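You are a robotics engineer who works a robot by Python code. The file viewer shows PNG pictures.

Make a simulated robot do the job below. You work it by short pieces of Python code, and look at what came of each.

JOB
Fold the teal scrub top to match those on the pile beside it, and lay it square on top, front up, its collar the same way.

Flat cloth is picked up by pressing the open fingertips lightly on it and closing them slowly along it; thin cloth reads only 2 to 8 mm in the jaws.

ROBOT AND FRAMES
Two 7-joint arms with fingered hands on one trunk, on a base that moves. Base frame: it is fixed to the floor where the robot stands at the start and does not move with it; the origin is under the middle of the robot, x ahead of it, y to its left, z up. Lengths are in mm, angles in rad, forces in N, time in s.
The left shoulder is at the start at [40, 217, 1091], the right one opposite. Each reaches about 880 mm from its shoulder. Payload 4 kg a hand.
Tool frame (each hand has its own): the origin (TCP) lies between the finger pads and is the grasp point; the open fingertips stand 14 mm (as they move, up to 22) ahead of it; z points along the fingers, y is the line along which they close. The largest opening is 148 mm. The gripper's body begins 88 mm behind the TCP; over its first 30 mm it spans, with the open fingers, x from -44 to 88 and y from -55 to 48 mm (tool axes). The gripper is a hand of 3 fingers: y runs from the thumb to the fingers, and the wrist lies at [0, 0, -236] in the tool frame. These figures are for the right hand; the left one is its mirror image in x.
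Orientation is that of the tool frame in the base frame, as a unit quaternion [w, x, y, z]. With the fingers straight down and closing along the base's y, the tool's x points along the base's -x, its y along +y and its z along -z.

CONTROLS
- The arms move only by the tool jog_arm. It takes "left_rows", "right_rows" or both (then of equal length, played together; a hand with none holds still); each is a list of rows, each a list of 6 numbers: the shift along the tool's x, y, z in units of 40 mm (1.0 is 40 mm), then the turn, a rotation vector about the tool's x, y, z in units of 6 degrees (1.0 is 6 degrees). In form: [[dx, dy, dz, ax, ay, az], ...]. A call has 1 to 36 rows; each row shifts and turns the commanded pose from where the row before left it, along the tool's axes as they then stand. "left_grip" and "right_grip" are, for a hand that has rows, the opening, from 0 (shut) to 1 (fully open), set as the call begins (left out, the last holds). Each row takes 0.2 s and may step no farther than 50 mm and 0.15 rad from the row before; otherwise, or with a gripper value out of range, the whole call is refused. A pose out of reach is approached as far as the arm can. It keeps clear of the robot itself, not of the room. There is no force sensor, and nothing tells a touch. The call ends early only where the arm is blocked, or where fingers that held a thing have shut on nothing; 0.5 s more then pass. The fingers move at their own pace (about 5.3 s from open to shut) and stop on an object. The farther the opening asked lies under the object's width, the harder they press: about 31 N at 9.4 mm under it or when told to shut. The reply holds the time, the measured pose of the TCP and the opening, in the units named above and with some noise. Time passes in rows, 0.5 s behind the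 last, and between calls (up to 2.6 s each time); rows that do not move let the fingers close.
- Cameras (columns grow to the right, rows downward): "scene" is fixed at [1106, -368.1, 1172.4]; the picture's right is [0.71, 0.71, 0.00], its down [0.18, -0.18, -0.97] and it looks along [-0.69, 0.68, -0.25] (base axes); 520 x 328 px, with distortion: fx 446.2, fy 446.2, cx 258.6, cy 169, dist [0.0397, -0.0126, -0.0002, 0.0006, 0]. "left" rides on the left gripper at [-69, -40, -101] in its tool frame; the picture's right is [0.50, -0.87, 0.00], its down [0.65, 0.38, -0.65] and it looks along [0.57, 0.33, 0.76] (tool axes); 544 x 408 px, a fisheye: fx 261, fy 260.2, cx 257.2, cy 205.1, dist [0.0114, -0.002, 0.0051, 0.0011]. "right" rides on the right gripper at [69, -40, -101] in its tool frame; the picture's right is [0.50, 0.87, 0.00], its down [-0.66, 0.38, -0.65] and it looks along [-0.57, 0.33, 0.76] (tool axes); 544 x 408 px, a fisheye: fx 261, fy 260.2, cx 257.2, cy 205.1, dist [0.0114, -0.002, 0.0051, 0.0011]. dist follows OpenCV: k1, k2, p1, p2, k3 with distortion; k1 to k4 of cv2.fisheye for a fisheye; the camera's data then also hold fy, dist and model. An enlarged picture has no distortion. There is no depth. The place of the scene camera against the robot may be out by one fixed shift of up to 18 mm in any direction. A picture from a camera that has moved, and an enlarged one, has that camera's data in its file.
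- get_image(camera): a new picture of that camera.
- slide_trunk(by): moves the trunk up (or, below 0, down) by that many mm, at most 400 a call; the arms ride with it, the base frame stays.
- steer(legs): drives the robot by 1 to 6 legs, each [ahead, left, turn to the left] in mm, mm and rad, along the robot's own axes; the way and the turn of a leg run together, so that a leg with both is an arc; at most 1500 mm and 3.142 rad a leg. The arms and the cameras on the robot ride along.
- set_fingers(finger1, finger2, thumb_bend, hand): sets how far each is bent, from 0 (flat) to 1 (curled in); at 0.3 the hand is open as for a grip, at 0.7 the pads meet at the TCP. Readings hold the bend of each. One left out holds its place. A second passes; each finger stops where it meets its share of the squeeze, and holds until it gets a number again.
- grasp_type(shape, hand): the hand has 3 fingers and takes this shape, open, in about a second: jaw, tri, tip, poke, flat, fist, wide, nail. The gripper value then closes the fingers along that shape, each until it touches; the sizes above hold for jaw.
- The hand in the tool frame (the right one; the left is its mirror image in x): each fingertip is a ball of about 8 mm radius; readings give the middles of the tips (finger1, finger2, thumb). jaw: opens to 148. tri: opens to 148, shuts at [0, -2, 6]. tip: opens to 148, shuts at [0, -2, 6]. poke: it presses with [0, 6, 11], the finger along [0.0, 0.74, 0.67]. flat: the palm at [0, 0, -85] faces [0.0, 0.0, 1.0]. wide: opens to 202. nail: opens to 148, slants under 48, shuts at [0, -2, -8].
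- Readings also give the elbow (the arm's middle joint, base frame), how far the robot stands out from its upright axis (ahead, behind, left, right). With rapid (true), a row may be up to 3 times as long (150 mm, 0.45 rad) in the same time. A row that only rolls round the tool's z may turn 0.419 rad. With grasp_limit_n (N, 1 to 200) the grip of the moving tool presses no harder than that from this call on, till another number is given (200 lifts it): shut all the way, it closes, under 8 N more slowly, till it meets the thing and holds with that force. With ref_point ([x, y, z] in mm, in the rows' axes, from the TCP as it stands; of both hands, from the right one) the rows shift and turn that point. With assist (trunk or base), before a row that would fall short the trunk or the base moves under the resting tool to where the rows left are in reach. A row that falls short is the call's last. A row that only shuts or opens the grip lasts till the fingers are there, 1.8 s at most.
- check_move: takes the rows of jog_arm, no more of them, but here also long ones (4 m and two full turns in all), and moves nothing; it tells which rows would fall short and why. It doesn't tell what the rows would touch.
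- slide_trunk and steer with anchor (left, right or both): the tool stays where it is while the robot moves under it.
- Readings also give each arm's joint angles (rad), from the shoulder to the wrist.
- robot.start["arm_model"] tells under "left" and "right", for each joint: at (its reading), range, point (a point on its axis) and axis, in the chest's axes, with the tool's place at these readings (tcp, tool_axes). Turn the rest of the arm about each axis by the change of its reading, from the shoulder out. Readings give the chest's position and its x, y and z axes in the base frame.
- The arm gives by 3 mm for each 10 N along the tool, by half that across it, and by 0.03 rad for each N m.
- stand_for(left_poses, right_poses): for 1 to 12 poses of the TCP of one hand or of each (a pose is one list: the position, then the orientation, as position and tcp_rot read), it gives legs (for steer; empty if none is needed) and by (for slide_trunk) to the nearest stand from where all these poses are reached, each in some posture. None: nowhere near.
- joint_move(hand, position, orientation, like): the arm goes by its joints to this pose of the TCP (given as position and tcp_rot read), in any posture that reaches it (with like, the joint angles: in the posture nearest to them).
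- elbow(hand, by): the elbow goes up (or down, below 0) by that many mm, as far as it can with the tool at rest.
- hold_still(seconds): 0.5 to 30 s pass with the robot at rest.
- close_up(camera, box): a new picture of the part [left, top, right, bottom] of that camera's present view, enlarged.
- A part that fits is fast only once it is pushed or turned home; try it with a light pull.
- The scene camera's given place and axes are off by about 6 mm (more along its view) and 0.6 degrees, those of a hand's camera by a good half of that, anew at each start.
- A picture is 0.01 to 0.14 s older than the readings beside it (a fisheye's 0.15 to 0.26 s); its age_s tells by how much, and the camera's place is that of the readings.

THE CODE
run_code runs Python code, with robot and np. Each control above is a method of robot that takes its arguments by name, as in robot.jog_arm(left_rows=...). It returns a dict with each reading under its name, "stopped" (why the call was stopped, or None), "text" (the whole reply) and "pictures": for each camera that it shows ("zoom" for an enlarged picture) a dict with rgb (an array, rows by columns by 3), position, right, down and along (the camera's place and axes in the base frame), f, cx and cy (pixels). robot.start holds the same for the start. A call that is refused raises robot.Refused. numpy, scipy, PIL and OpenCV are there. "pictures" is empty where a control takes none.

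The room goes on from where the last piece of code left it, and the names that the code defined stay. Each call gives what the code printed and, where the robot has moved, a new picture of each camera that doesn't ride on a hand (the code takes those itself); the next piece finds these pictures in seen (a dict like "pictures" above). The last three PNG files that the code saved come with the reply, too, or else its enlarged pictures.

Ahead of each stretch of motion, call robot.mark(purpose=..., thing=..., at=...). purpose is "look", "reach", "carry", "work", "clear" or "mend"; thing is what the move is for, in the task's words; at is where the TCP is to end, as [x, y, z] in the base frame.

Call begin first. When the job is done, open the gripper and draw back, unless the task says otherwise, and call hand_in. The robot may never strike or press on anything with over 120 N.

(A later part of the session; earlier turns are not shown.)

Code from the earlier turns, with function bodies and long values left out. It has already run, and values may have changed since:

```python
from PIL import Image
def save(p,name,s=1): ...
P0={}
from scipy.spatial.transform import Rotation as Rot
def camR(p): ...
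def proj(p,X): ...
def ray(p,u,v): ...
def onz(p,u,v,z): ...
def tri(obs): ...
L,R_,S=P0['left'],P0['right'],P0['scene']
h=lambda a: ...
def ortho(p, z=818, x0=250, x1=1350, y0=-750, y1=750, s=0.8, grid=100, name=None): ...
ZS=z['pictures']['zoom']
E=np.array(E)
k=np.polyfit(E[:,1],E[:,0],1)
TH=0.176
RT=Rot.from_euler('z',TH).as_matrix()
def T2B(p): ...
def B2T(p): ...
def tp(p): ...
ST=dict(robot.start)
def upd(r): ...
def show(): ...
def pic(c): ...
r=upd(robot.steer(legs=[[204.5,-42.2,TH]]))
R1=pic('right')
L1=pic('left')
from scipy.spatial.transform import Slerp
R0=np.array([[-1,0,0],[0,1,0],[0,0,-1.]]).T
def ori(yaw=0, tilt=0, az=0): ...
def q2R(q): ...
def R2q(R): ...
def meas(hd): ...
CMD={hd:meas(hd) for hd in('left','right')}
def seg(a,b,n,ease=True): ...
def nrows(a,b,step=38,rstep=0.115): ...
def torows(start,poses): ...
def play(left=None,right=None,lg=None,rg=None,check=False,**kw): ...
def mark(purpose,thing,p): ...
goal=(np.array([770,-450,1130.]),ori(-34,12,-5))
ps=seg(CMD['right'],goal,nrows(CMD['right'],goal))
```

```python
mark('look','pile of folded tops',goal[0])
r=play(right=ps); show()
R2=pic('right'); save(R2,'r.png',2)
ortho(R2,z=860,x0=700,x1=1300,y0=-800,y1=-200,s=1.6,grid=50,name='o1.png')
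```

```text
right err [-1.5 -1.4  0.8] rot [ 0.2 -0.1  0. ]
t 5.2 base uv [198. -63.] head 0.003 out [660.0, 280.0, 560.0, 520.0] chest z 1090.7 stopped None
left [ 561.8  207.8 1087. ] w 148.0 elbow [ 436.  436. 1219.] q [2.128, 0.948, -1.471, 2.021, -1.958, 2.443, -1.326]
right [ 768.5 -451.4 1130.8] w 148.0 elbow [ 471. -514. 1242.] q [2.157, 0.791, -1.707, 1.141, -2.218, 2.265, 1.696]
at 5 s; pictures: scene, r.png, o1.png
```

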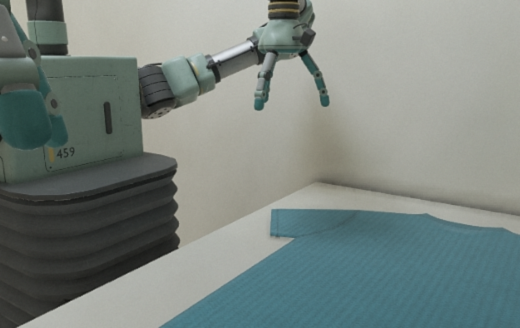

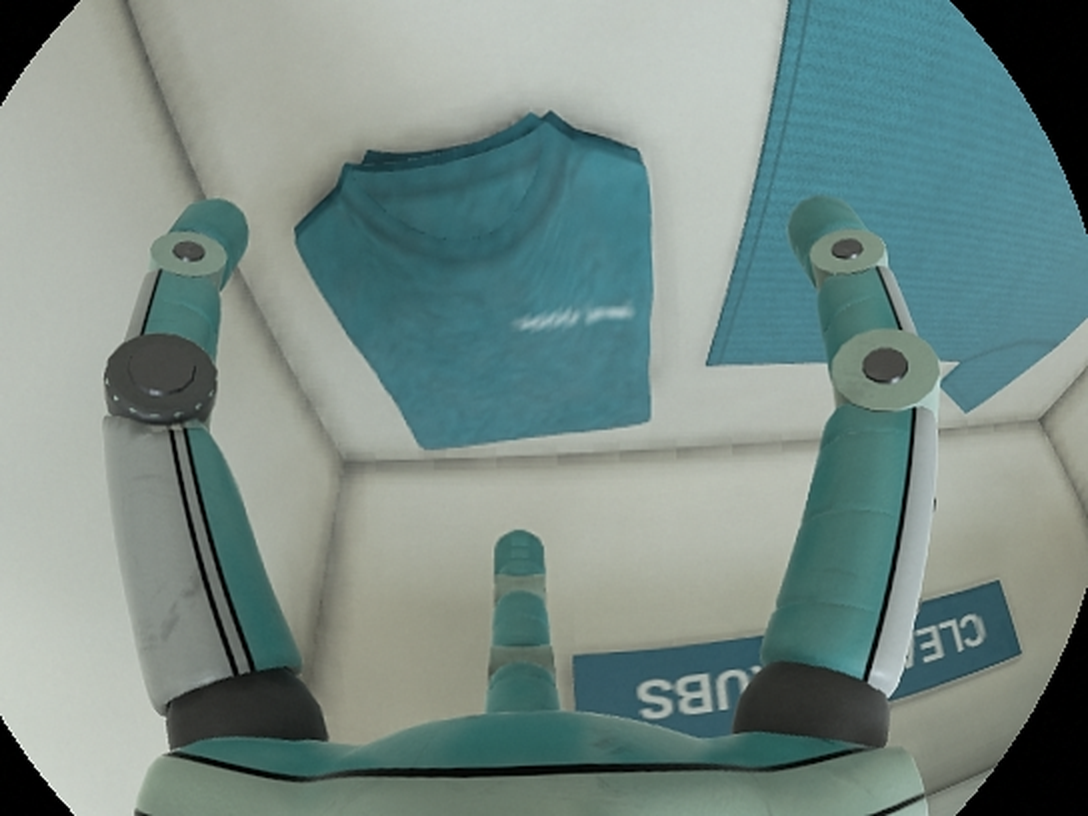

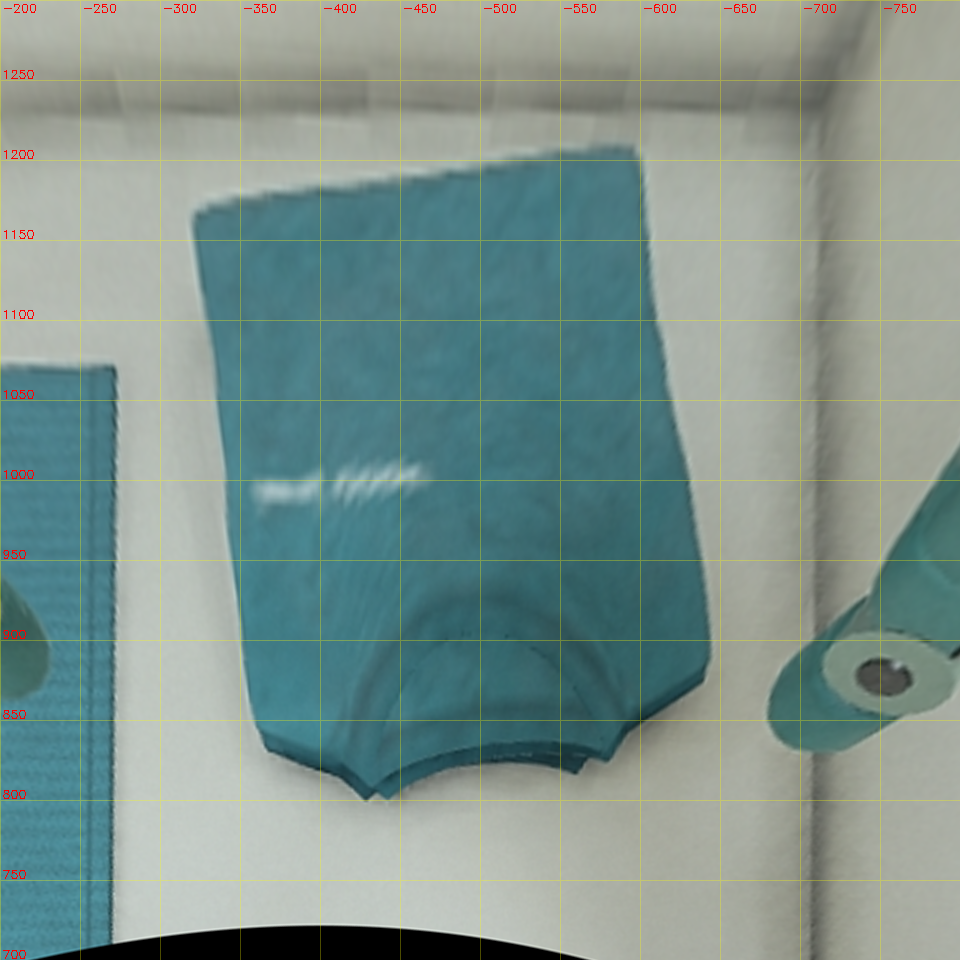

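```python
def zoom(c,box):
    return tp(robot.close_up(camera=c,box=box)['pictures']['zoom'])
Z1=zoom('right',[135,40,345,240]); save(Z1,'z1.png',2)
Z2=zoom('right',[140,50,240,130]); save(Z2,'z2.png',2)
Z3=zoom('right',[240,45,340,125]); save(Z3,'z3.png',2)
R0t=tp(P0['right'])
```

```text
at 5 s; pictures: z1.png, z2.png, z3.png
```

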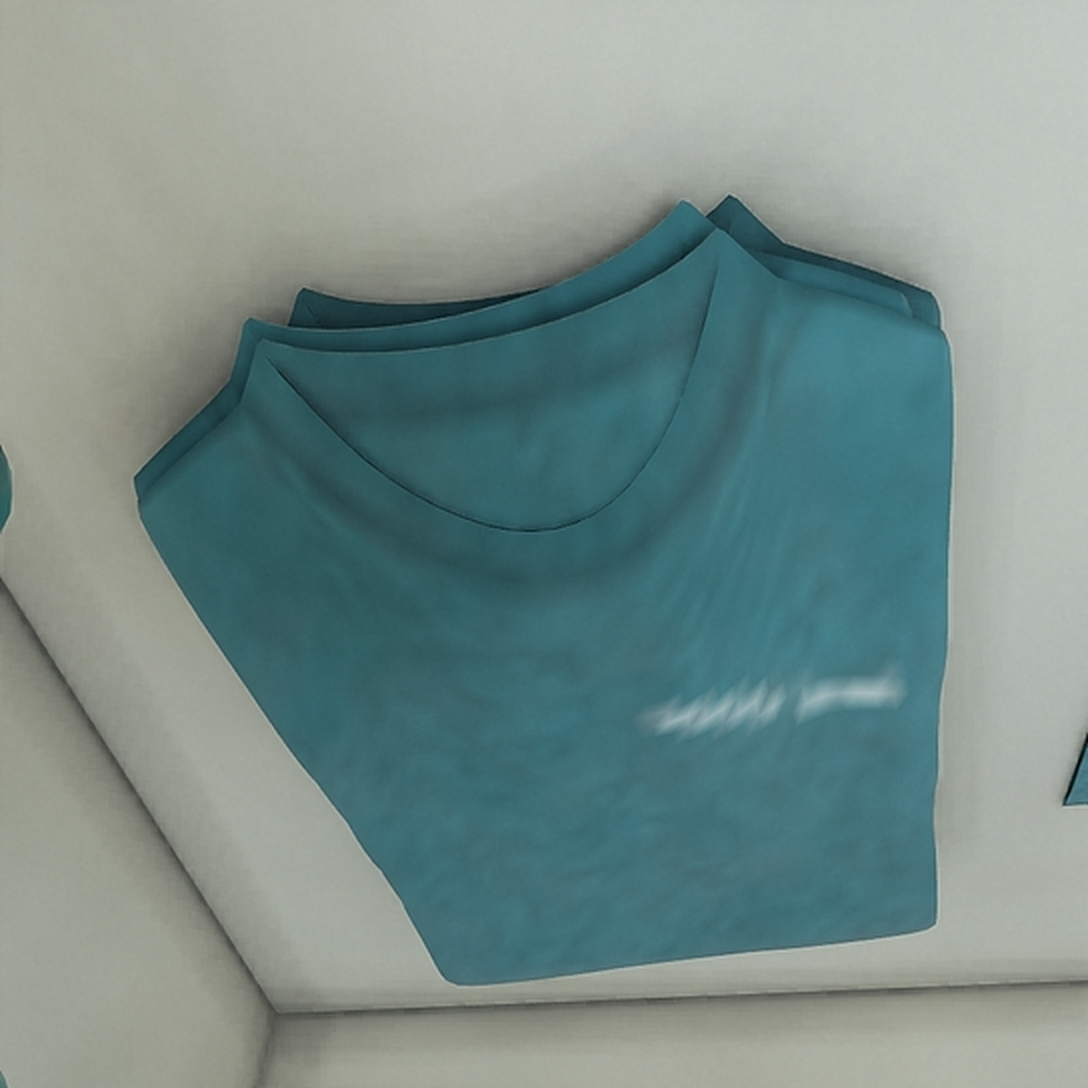

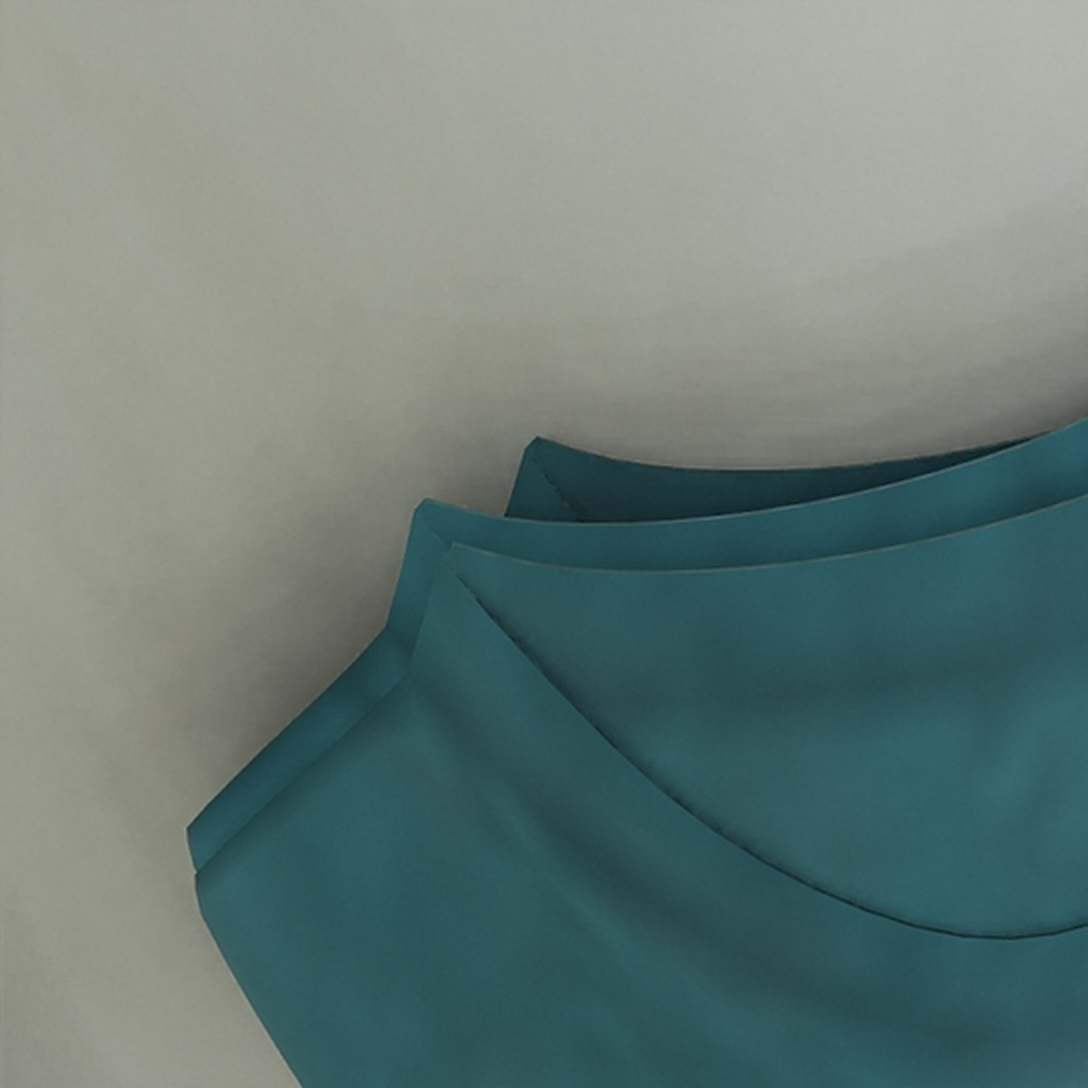

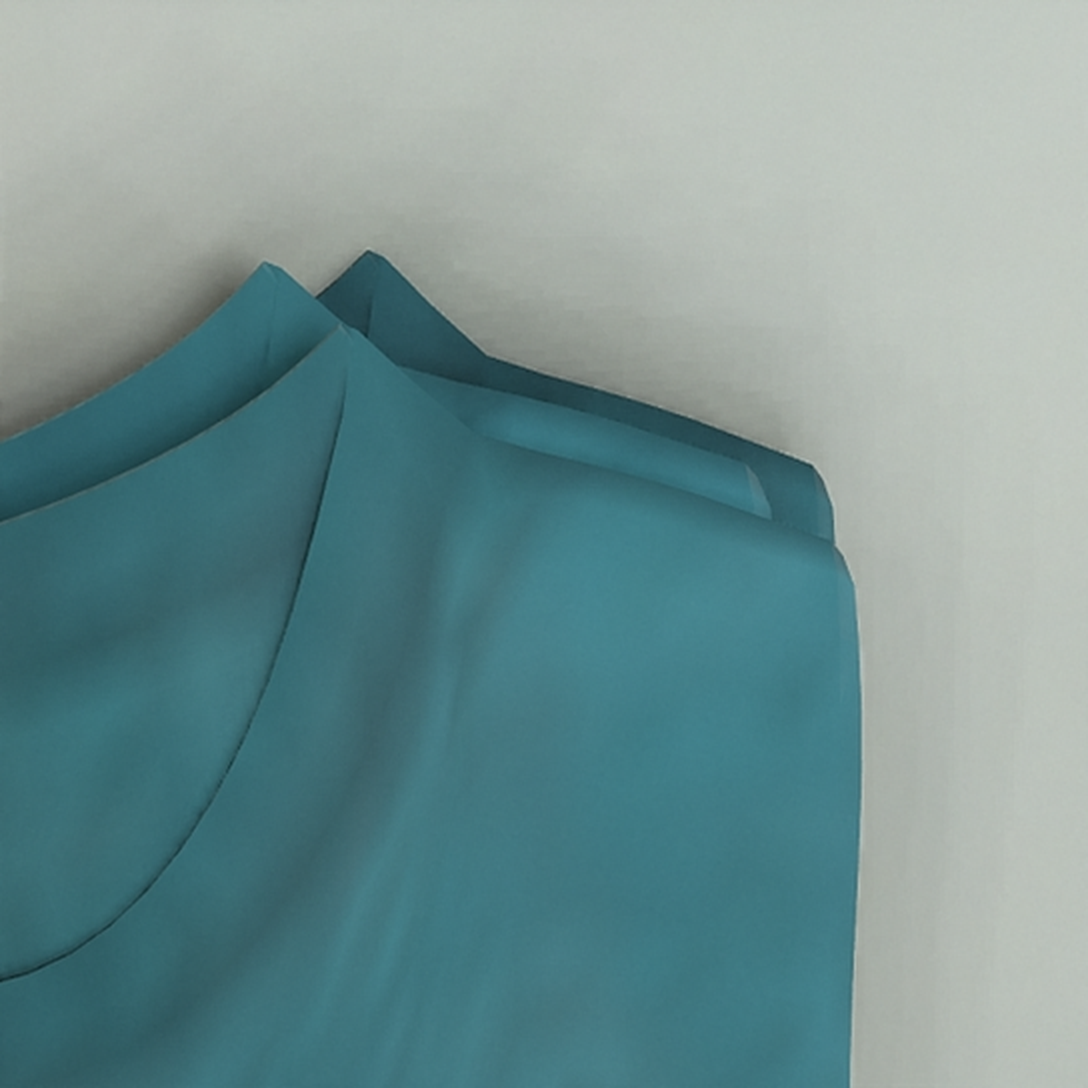

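```python
def crop(p,box,s,name):
    im=Image.fromarray(p['rgb']).crop(box); im=im.resize((im.width*s,im.height*s),Image.BICUBIC); im.save(name)
crop(R1,(0,110,80,270),6,'c1.png'); crop(R0t,(0,215,80,310),10,'c2.png')
```

```text
at 5 s; pictures: c1.png, c2.png
```

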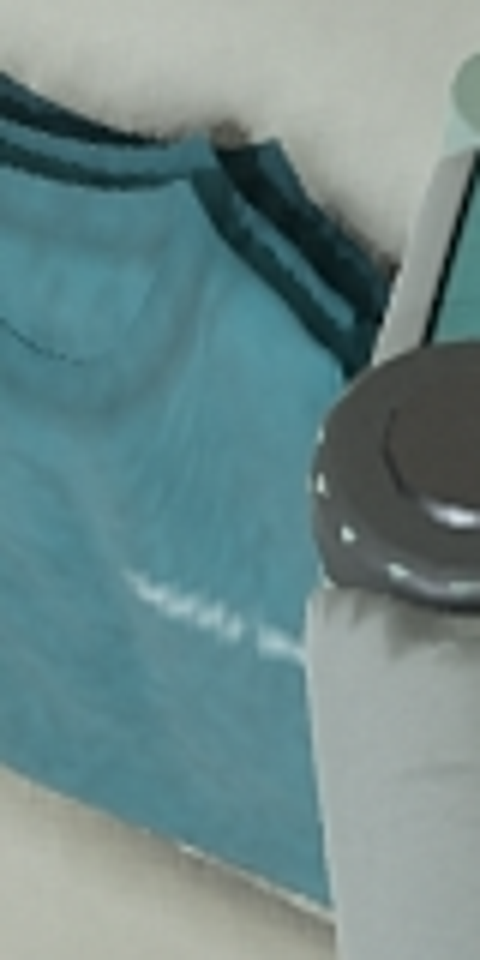

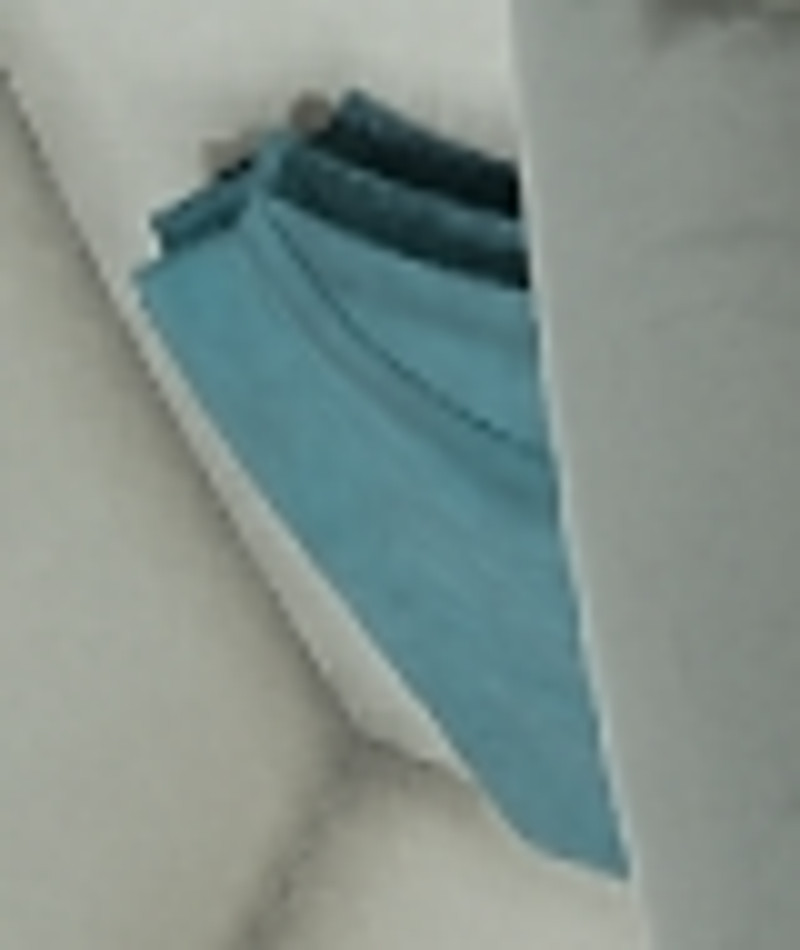

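```python
c1=lambda u,v:((u+.5)/6-.5,110+(v+.5)/6-.5); c2=lambda u,v:((u+.5)/10-.5,215+(v+.5)/10-.5)
hz=lambda u,v:(h(u),h(v))
print('top collar L',tri([(R1,*c1(192,178)),(Z1,*hz(720,230))]))
print('mid collar L',tri([(R1,*c1(205,137)),(Z1,*hz(685,201))]))
print('low collar L',tri([(R1,*c1(272,140)),(Z1,*hz(730,195))]))
print('top collar R',tri([(R0t,*c2(260,195)),(Z1,*hz(263,340))]))
print('low collar R',tri([(R0t,*c2(352,90)),(Z1,*hz(304,289))]))
print('top shoulder R',tri([(R0t,*c2(135,272)),(Z1,*hz(140,503))]))
print('far R',tri([(R0t,*c2(530,850)),(Z1,*hz(452,982))]))
print('text',tri([(R1,*c1(250,638)),(Z1,*hz(790,703))]))
print('hem far',tri([(R0t,*hz(287,611)),(R2,*hz(706,365))]))
print('hem near',tri([(R0t,*hz(296,386)),(R1,*hz(318,127))]))
ortho(Z1,z=862,x0=760,x1=1260,y0=-720,y1=-260,s=2,grid=50,name='o1.png')
ortho(R2,z=818,x0=600,x1=1350,y0=-800,y1=600,s=0.8,grid=50,name='o2.png')
```

```text
top collar L (array([ 810.32505044, -430.52498322,  859.30389218]), [array([-0.1, -0.5]), array([0.9, 1.6])])
mid collar L (array([ 808.92193423, -440.10123209,  841.79081185]), [array([-0.1, -0.9]), array([1.4, 2.5])])
low collar L (array([ 814.38189773, -425.79137177,  824.45309001]), [array([-0.1, -0.7]), array([1.1, 2. ])])
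top collar R (array([ 828.23665625, -572.66151096,  867.66276262]), [array([-0.4, -0.3]), array([2.3, 1.3])])
low collar R (array([ 831.38255818, -569.22892545,  825.80152028]), [array([-0.3, -0.2]), array([1.4, 0.8])])
top shoulder R (array([ 873.75477516, -629.51753297,  878.88066258]), [array([-0.4, -0.3]), array([2.2, 0.9])])
far R (array([1176.61845541, -585.29306311,  881.60959965]), [array([-0.5, -0.7]), array([2. , 1.6])])
text (array([ 986.35303695, -404.85344704,  874.58566209]), [array([-0.1, -0.7]), array([0.8, 1.6])])
hem far (array([1117.95124958, -250.55822076,  819.18331101]), [array([-0.1, -0.3]), array([0.3, 0.3])])
hem near (array([ 620.40464739, -248.47741904,  821.13115612]), [array([-0.6, -0.1]), array([0.7, 0.3])])
at 5 s; pictures: o1.png, o2.png
```

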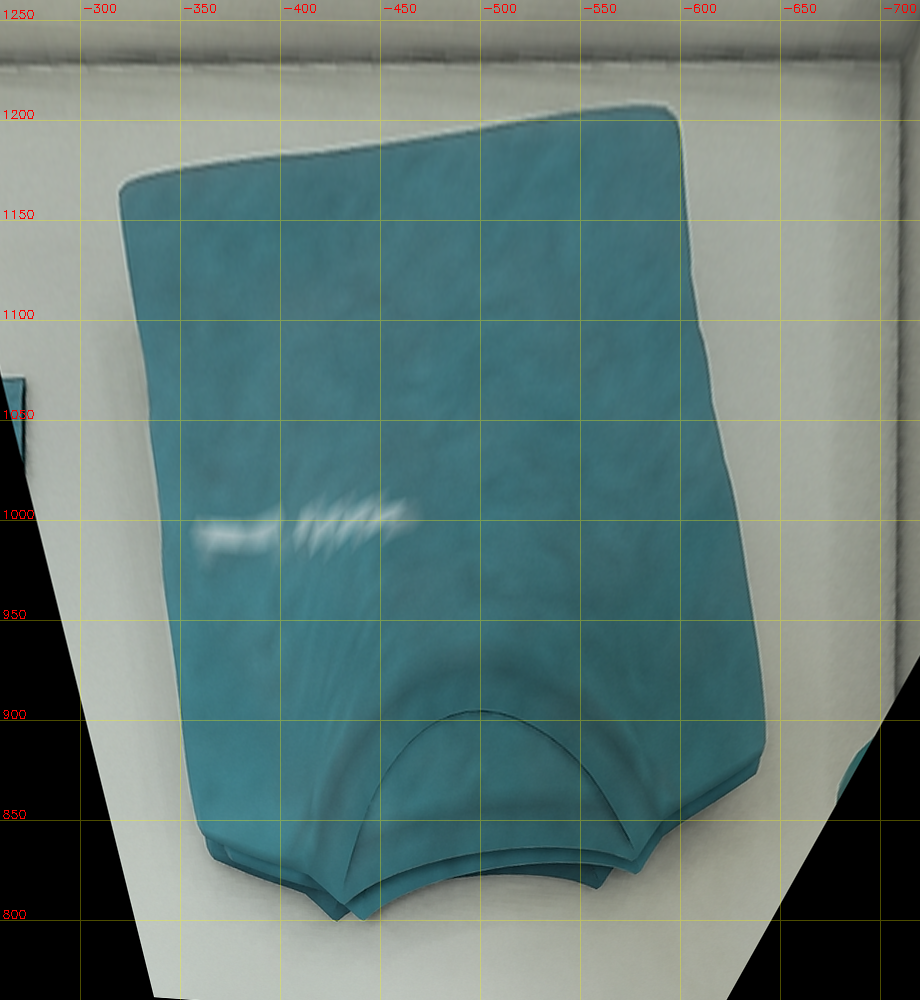

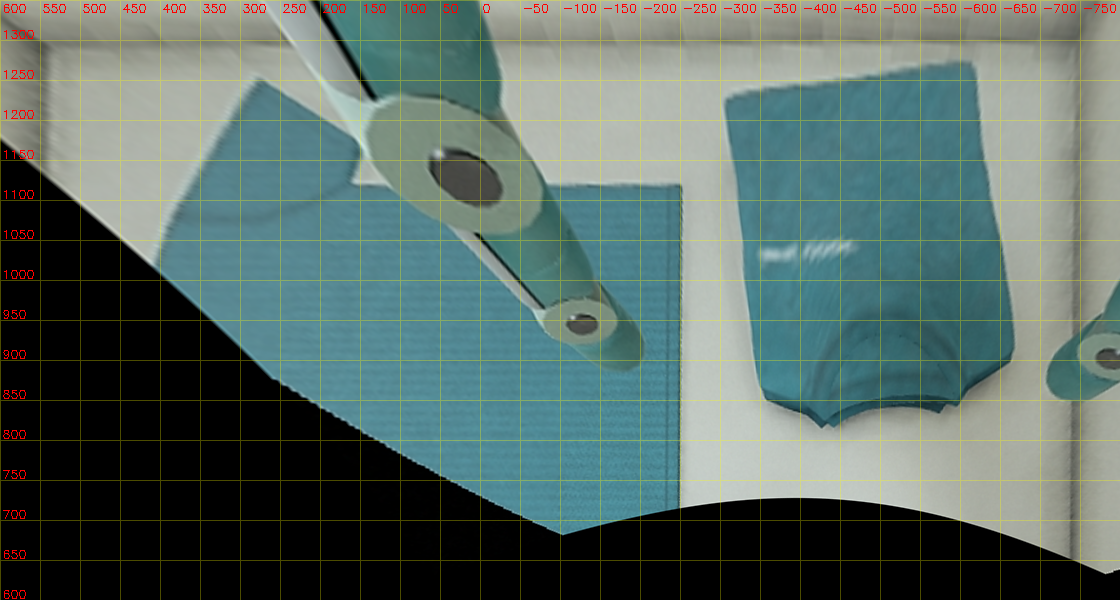

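```python
AM=robot.start['arm_model']
def fk(hd,q,chest=None):
    m=AM[hd]; T=np.eye(4); pts=[]
    for i in range(7):
        p=np.array(m['point'][i]); a=np.array(m['axis'][i]); a=a/np.linalg.norm(a)
        pts.append((T@np.r_[p,1])[:3])
        R=Rot.from_rotvec(a*(q[i]-m['at'][i])).as_matrix(); A=np.eye(4); A[:3,:3]=R; A[:3,3]=p-R@p; T=T@A
    tcp=(T@np.r_[m['tcp'],1])[:3]; R=T[:3,:3]@np.array(m['tool_axes']).T
    if chest is None: chest=(B2T(ST['chest position']),RT.T@np.array(ST['chest axes']).T)
    c,C=chest
    return np.array(pts)@C.T+c, C@tcp+c, C@R
def swivel(hd,q):
    P,t,R=fk(hd,q); s,e,w=P[1],P[3],P[5]; n=(w-s)/np.linalg.norm(w-s)
    o=e-s-n*((e-s)@n); up=np.array([0,0,1.])-n*n[2]; up/=np.linalg.norm(up); side=np.cross(up,n)*(1 if hd=='left' else -1)
    return np.degrees(np.arctan2(o@up,o@side)),np.linalg.norm(o),np.linalg.norm(w-s)
for hd in('left','right'):
    print(hd,swivel(hd,AM[hd]['at']),swivel(hd,ST[hd+'_joint angles']))
    P,t,R=fk(hd,ST[hd+'_joint angles']); print(P.round(),t.round(1),meas(hd)[0].round(1))
from scipy.optimize import least_squares
def ik(hd,pose,sw,q0,chest=None):
    rg=np.array(AM[hd]['range'])
    def f(q):
        P,t,R=fk(hd,q,chest); s,e,w=P[1],P[3],P[5]; n=(w-s)/np.linalg.norm(w-s)
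        o=e-s-n*((e-s)@n); up=np.array([0,0,1.])-n*n[2]; up/=np.linalg.norm(up); side=np.cross(up,n)*(1 if hd=='left' else -1)
        return np.r_[t-pose[0],200*Rot.from_matrix(R@pose[1].T).as_rotvec(),0.05*(np.degrees(np.arctan2(o@up,o@side))-sw)]
    r=least_squares(f,np.clip(q0,rg[:,0]+1e-3,rg[:,1]-1e-3),bounds=(rg[:,0],rg[:,1]))
    return r.x,np.linalg.norm(r.fun[:6]),fk(hd,r.x,chest)[0]
for sw in(0,20,40,60):
    q,e,P=ik('left',(np.array([542,278,840.]),ori(180)),sw,[2.1,.9,-1.4,2,-1.9,2.4,1.8]); print(sw,q.round(2),round(e,1),P[3].round())
Zs=zoom('scene',[255,190,375,260]); save(Zs,'z1.png',2)
```

```text
left (np.float64(-8.460995390151448), np.float64(247.5912417994852), np.float64(399.53327879133934)) (np.float64(-8.53033776724923), np.float64(247.56764562810926), np.float64(399.6000600318122))
[[ 236.   86. 1092.]
 [ 236.  156. 1092.]
 [ 290.  245. 1126.]
 [ 436.  435. 1220.]
 [ 489.  372. 1264.]
 [ 556.  207. 1326.]
 [ 557.  207. 1271.]] [ 557.4  206.5 1090. ] [ 561.8  207.8 1087. ]
right (np.float64(-2.489294182845576), np.float64(235.3595558000564), np.float64(431.5053202769564)) (np.float64(-4.090197817450983), np.float64(144.8494825197249), np.float64(575.5829383692931))
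[[ 237. -207. 1091.]
 [ 237. -277. 1091.]
 [ 301. -355. 1134.]
 [ 471. -516. 1241.]
 [ 554. -514. 1285.]
 [ 714. -450. 1364.]
 [ 726. -451. 1310.]] [ 764.  -452.8 1133.2] [ 768.5 -451.4 1130.8]
0 [ 1.46  1.28 -1.5   2.29 -2.23  1.9   1.97] 0.0 [ 369.  497. 1080.]
20 [ 2.21  1.16 -2.43  2.29 -1.97  1.44  2.17] 0.0 [ 379.  484. 1171.]
40 [ 2.3   1.11 -2.57  2.29 -1.92  1.35  2.21] 0.0 [ 383.  477. 1191.]
60 [ 2.3   1.11 -2.57  2.29 -1.92  1.35  2.21] 0.0 [ 383.  477. 1191.]
at 5 s; pictures: z1.png
```

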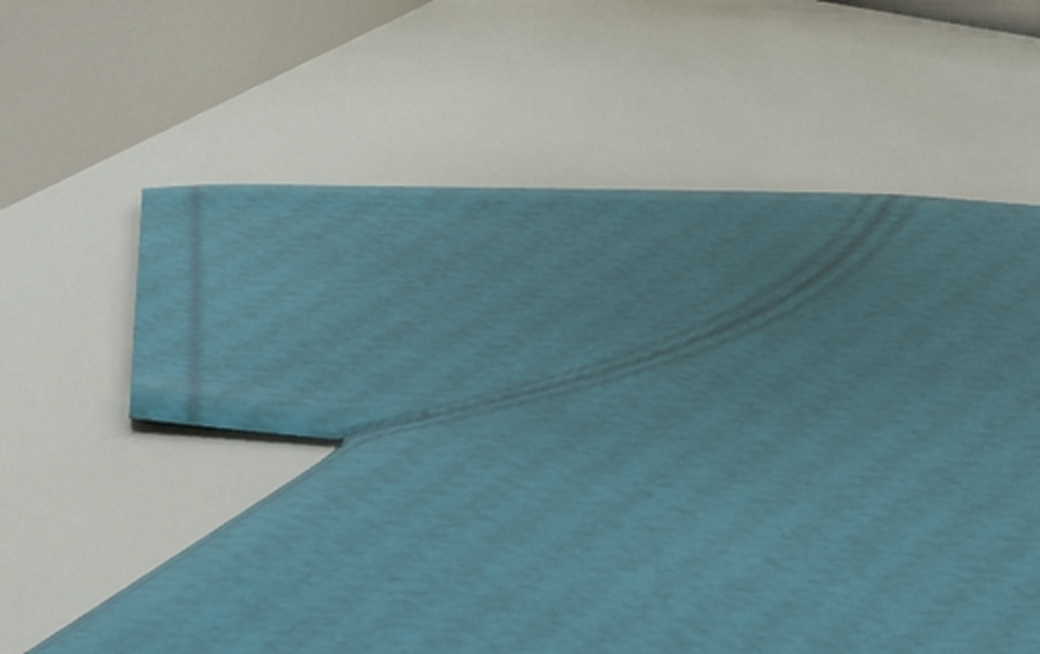

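```python
def Pz(u,v,z,yaw=0,tu=0,tv=0):
    # tu, tv: lean of the fingers (deg) toward +u and +v
    return np.array([u,v,z,yaw,tu,tv],float)
def pose(a):
    t=np.hypot(a[4],a[5]); return (np.array(a[:3],float),ori(a[3],t,np.degrees(np.arctan2(a[5],a[4]))))
def par(P,yaw0=0):
    p,R=P; z=R[:,2]; t=np.degrees(np.arccos(np.clip(-z[2],-1,1))); az=np.arctan2(z[1],z[0])
    Q=ori(0,t,np.degrees(az))@R0.T; M=Q.T@R@R0.T; yaw=np.degrees(np.arctan2(M[1,0],M[0,0])); yaw+=360*np.round((yaw0-yaw)/360)
    return np.r_[p,yaw,t*np.cos(az),t*np.sin(az)]
def lin(a,b,n,e=0.5):
    out=[]
    for i in range(1,n+1):
        t=i/n; t=(1-e)*t+e*(t*t*(3-2*t)); out.append(a*(1-t)+b*t)
    return out
PS=lambda l:[pose(a) for a in l]
def base():
    b=ST['robot x, y, heading']; return np.r_[B2T([b[0],b[1],0])[:2],b[2]-TH]
def drive(du,dv,dth=0,anchor=None):
    b0=base(); c0=(B2T(ST['chest position']))
    a=-(b0[2]+dth/2); k=1/np.sinc(dth/2/np.pi)
    leg=[float(k*(du*np.cos(a)-dv*np.sin(a))),float(k*(du*np.sin(a)+dv*np.cos(a))),float(dth)]
    r=upd(robot.steer(legs=[leg],**({'anchor':anchor} if anchor else {})))
    for hd in('left','right'): CMD[hd]=meas(hd)
    return r
mark('reach','near cuff and near hem corner of the scrub top',[542,278,865])
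r=drive(0,-45); show()
GA=Pz(654,-223,866,0); GB=Pz(542,278,866,180)
n=26
pl=PS(lin(par(CMD['left']),GB,n,0.3)); pr=PS(lin(par(CMD['right']),GA,n,0.8))
play(left=pl,right=pr,check=True);
```

```text
t 7.0 base uv [ 198. -103.] head 0.003 out [660.0, 280.0, 560.0, 520.0] chest z 1090.7 stopped None
left [ 561.5  166.4 1086.7] w 148.0 elbow [ 435.  394. 1219.] q [2.128, 0.948, -1.473, 2.021, -1.958, 2.443, -1.328]
right [ 769.4 -492.  1130.6] w 148.0 elbow [ 473. -556. 1242.] q [2.155, 0.791, -1.705, 1.141, -2.218, 2.265, 1.7]
every row is in reach
left fingertips at the last pose, as now bent (base frame): [[422.0, 315.0, 861.0], [562.0, 340.0, 861.0], [470.0, 449.0, 861.0]]
right fingertips at the last pose, as now bent (base frame): [[605.0, -78.0, 861.0], [745.0, -53.0, 861.0], [696.0, -186.0, 861.0]]
at 7 s; pictures: scene
```

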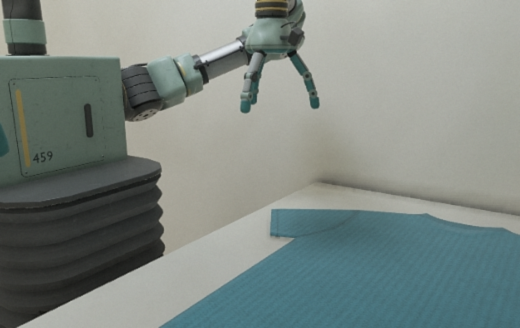

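```python
r=play(left=pl[:16],right=pr[:16],lg=0.34,rg=0.34); show(); print(swivel('left',ST['left_joint angles']),swivel('right',ST['right_joint angles']))
if ST['stands out'][2]+base()[1]<515:
    r=play(left=pl[16:],right=pr[16:]); show(); print(swivel('left',ST['left_joint angles']),swivel('right',ST['right_joint angles']))
print(r['text'])
R3=pic('right'); L3=pic('left'); save(R3,'r.png',2); save(L3,'l.png',2)
```

```text
left err [-0.5 -0.7  1. ] rot [-0.1  0.1 -0.2]
right err [-0.3 -0.4  0.4] rot [ 0.  -0.2 -0.1]
t 11.4 base uv [ 198. -103.] head 0.003 out [560.0, 280.0, 620.0, 510.0] chest z 1090.7 stopped None
left [548.7 236.2 948.3] w 49.2 elbow [ 384.  450. 1105.] q [1.595, 1.23, -1.237, 2.234, -2.201, 2.33, 0.585]
right [ 693.  -315.1  956.6] w 50.2 elbow [ 520. -545. 1149.] q [1.766, 0.752, -1.517, 1.829, -2.157, 2.073, 2.161]
(np.float64(-12.859206744076696), np.float64(264.1167885570835), np.float64(345.02641055939233)) (np.float64(-2.1976341114539566), np.float64(229.38527098579453), np.float64(445.36368300678885))
time: 11.4
left_position: [498.9, 328.6, 948.3]
left_tcp_rot: [0.002, 0.882, -0.472, 0.0]
left_width: 49.2
left_shape: jaw
left_bend: [0.57, 0.57, 0.57]
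left_fingertips: [[-29.1, 15.9, 6.1], [29.0, 15.9, 5.6], [0.3, -33.3, 6.0]]
left_joint angles: [1.595, 1.23, -1.237, 2.234, -2.201, 2.33, 0.585]
left_elbow: [299.0, 510.0, 1105.0]
right_position: [737.5, -188.9, 956.6]
right_tcp_rot: [0.037, 0.014, 0.999, 0.005]
right_width: 50.2
right_shape: jaw
right_bend: [0.56, 0.56, 0.56]
right_fingertips: [[28.3, 16.6, 5.6], [-27.5, 16.4, 5.9], [-0.1, -32.6, 5.8]]
right_joint angles: [1.766, 0.752, -1.517, 1.829, -2.157, 2.073, 2.161]
right_elbow: [607.0, -446.0, 1149.0]
left joints allow a turn about the tool's z of: [3.665, -2.793]
right joints allow a turn about the tool's z of: [1.222, -5.236]
trunk travel left (down, up): [-261.0, 244.0]
robot x, y, heading: [212.7, -66.5, 0.179]
stands out: [560.0, 280.0, 620.0, 510.0]
chest position: [215.8, -64.8, 1090.7]
chest axes: [[0.984, 0.1782, -0.0039], [-0.1782, 0.984, -0.0006], [0.0037, 0.0013, 1.0]]
at 11 s; pictures: scene, r.png, l.png
```

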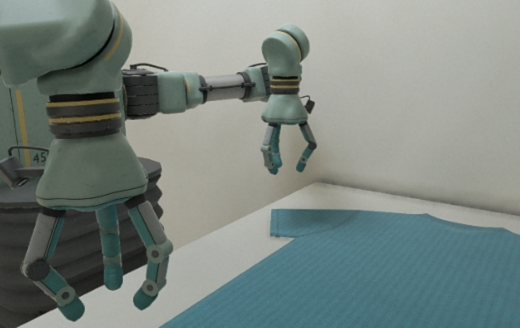

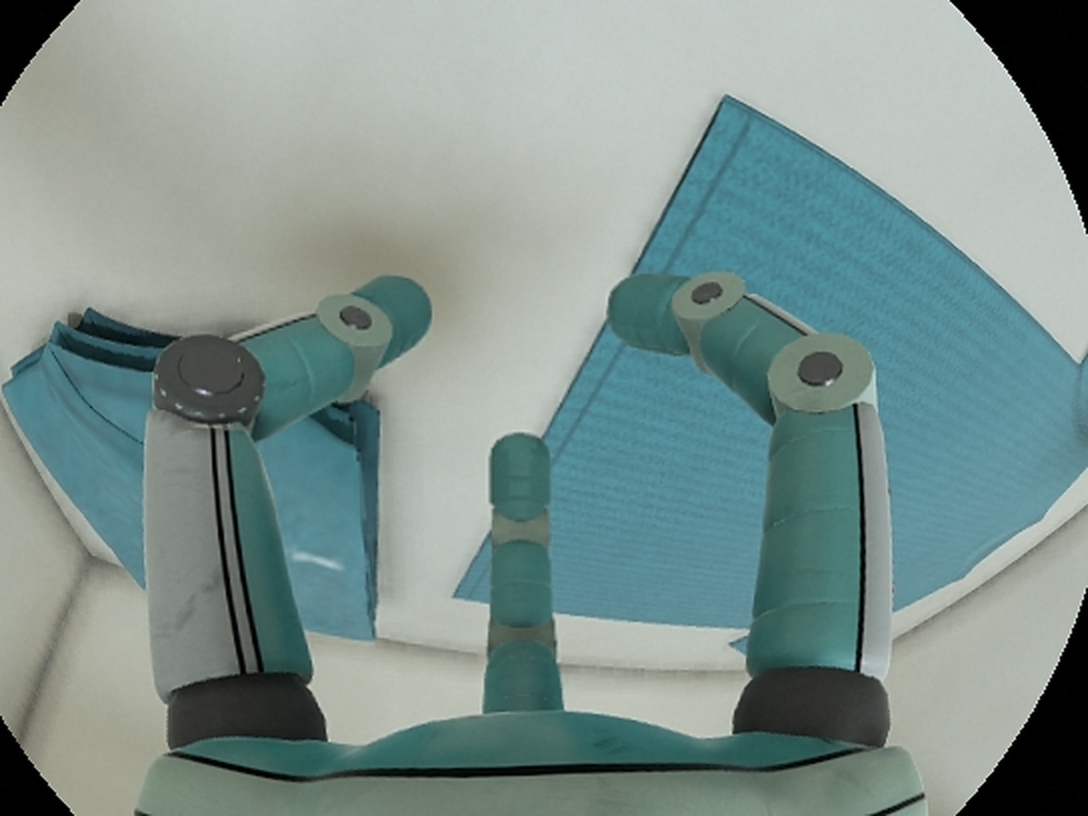

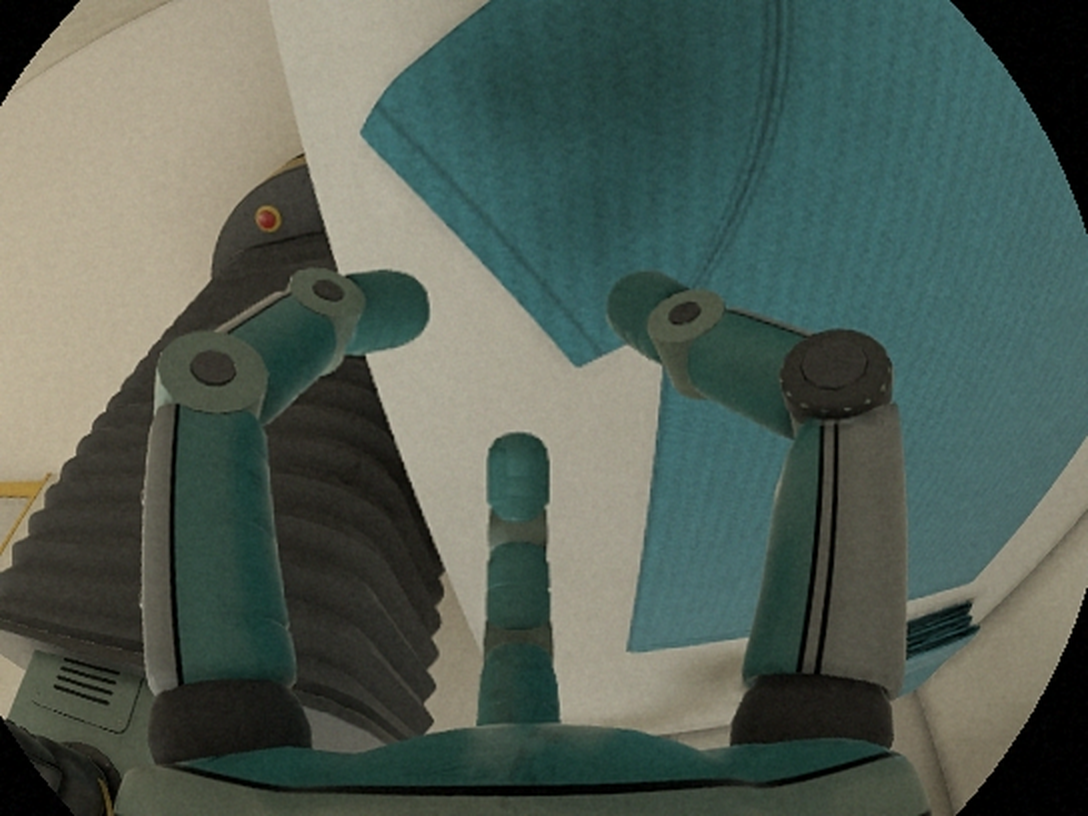

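```python
print('hem near',tri([(R3,*hz(726,95)),(R1,*hz(318,127)),(R0t,*hz(296,386))]))
print('hem near L/R',tri([(R3,*hz(726,95)),(L3,*hz(628,651))]))
L0t=tp(P0['left'])
print('cuff',tri([(L3,*hz(361,132)),(L0t,*hz(350,143))]))
print('hem far',tri([(R3,*hz(453,597)),(R2,*hz(706,365))]))
ortho(L3,z=820,x0=440,x1=800,y0=60,y1=600,s=2,grid=50,name='o1.png')
ortho(R3,z=820,x0=560,x1=860,y0=-380,y1=60,s=2,grid=50,name='o2.png')
Zp=zoom('left',[440,280,510,350]); save(Zp,'z1.png',2)
```

```text
hem near (array([ 617.85015253, -248.01870133,  824.00247029]), [array([-0. ,  1.9]), array([ 1. , -0.9]), array([-0.7, -0.1])])
hem near L/R (array([ 618.5663628 , -248.35254439,  823.53216973]), [array([-0.9,  2.3]), array([-1. ,  0.1])])
cuff (array([488.22600557, 283.59747413, 818.95146604]), [array([2.2, 0.9]), array([0.2, 1.4])])
hem far (array([1120.00480646, -248.51808092,  817.37557996]), [array([-0.7, -0.6]), array([0.7, 0.3])])
at 11 s; pictures: o1.png, o2.png, z1.png
```

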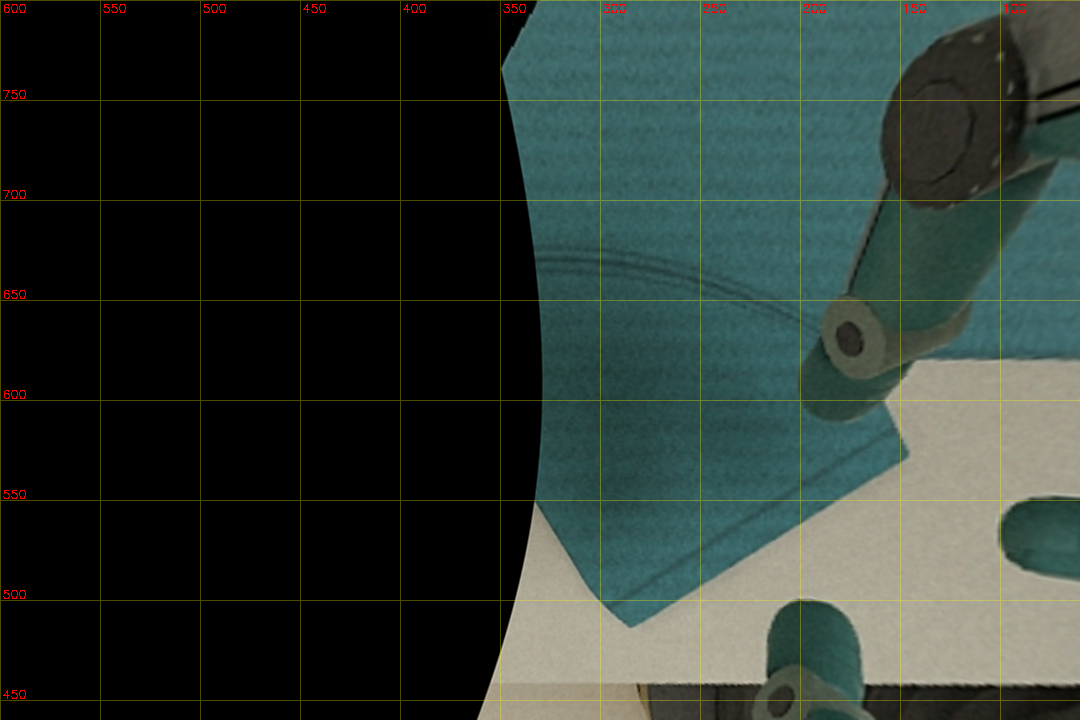

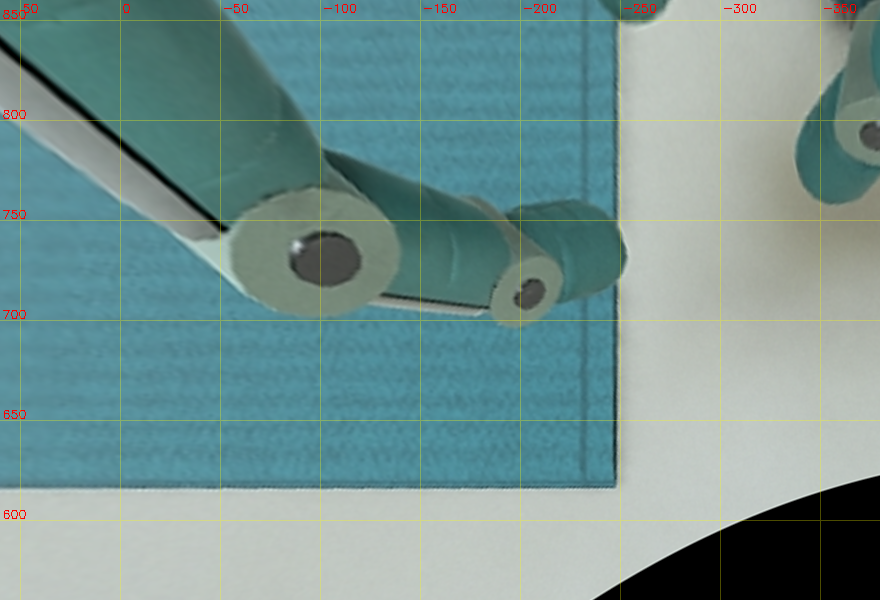

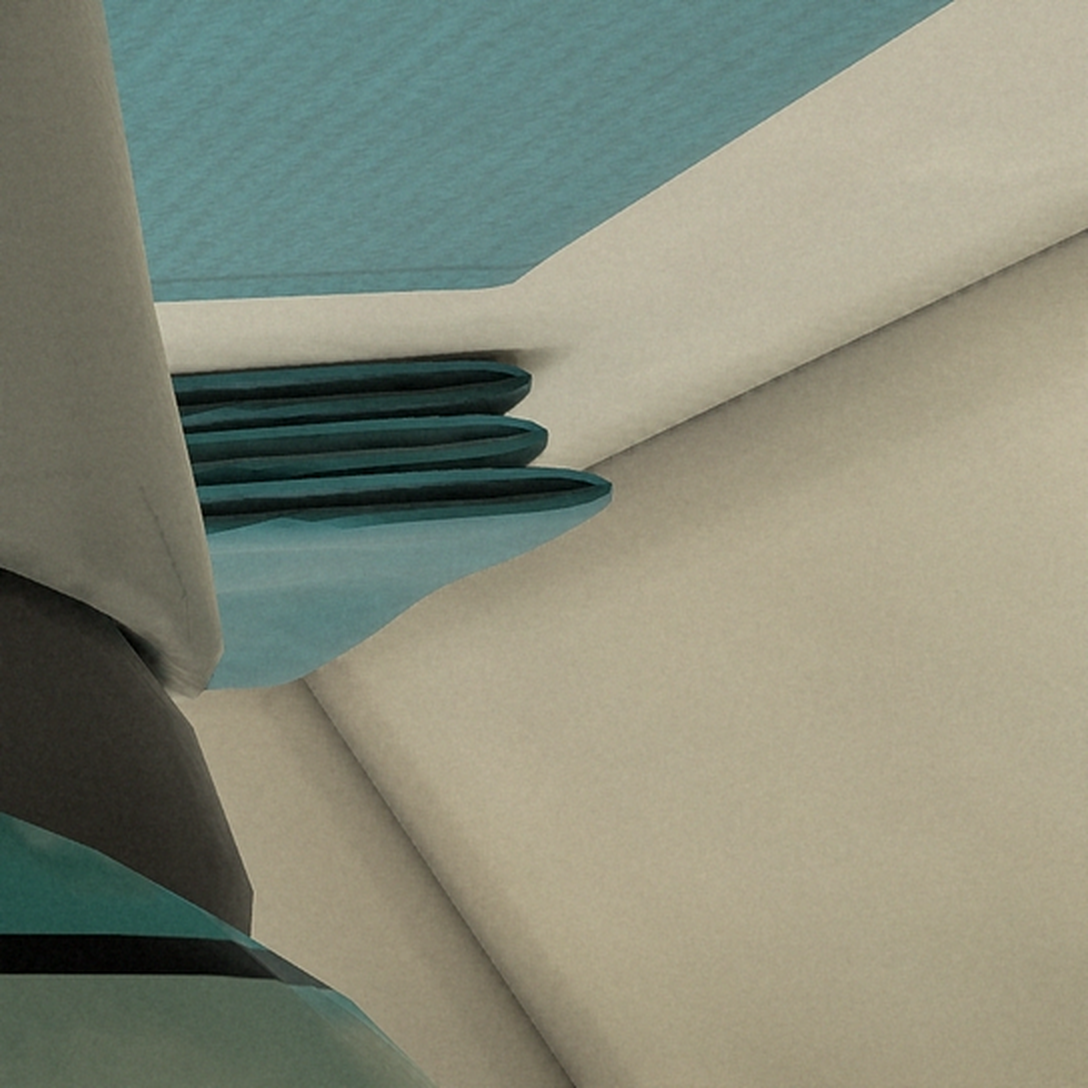

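```python
GA=Pz(654,-216,841,0); GB=Pz(538,280,841,180)
def out_ease(a,b,n,p=1.6):
    return [a+(b-a)*(1-(1-i/n)**p) for i in range(1,n+1)]
a0=par(CMD['right']); b0=par(CMD['left'],110)
n=13
def appr(a,b,n,lead=0.8):
    # the level part and the turn end first, the last bit is straight down
    out=[]
    for i in range(1,n+1):
        t=i/n; s=min(1,t/lead); s=0.8*s+0.2*s*s*(3-2*s); tz=1-(1-t)**1.3
        x=a+(b-a)*s; x[2]=a[2]+(b[2]-a[2])*tz; out.append(x)
    return out
r=play(left=PS(appr(b0,GB,n)),right=PS(appr(a0,GA,n))); show(); print(ST['left_fingertips'],ST['right_fingertips'])
R4=pic('right'); L4=pic('left'); save(R4,'r.png',2); save(L4,'l.png',2)
```

```text
left err [-0.5  0.1  1. ] rot [-0.1  0.1 -0.1]
right err [-0.8  0.1  0.5] rot [-0.  -0.1  0. ]
t 14.5 base uv [ 198. -103.] head 0.003 out [520.0, 280.0, 640.0, 440.0] chest z 1090.7 stopped None
left [537.5 280.1 842. ] w 49.2 elbow [ 328.  468. 1063.] q [1.14, 1.379, -1.126, 2.251, -2.285, 2.005, 1.756]
right [ 653.2 -215.9  841.5] w 50.2 elbow [ 564. -483. 1076.] q [1.518, 0.552, -1.539, 1.922, -2.243, 1.936, 2.313]
[[-29.1, 15.9, 6.1], [29.0, 15.9, 5.6], [0.3, -33.3, 6.0]] [[28.3, 16.6, 5.6], [-27.5, 16.4, 5.9], [-0.1, -32.6, 5.8]]
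at 15 s; pictures: scene, r.png, l.png
```

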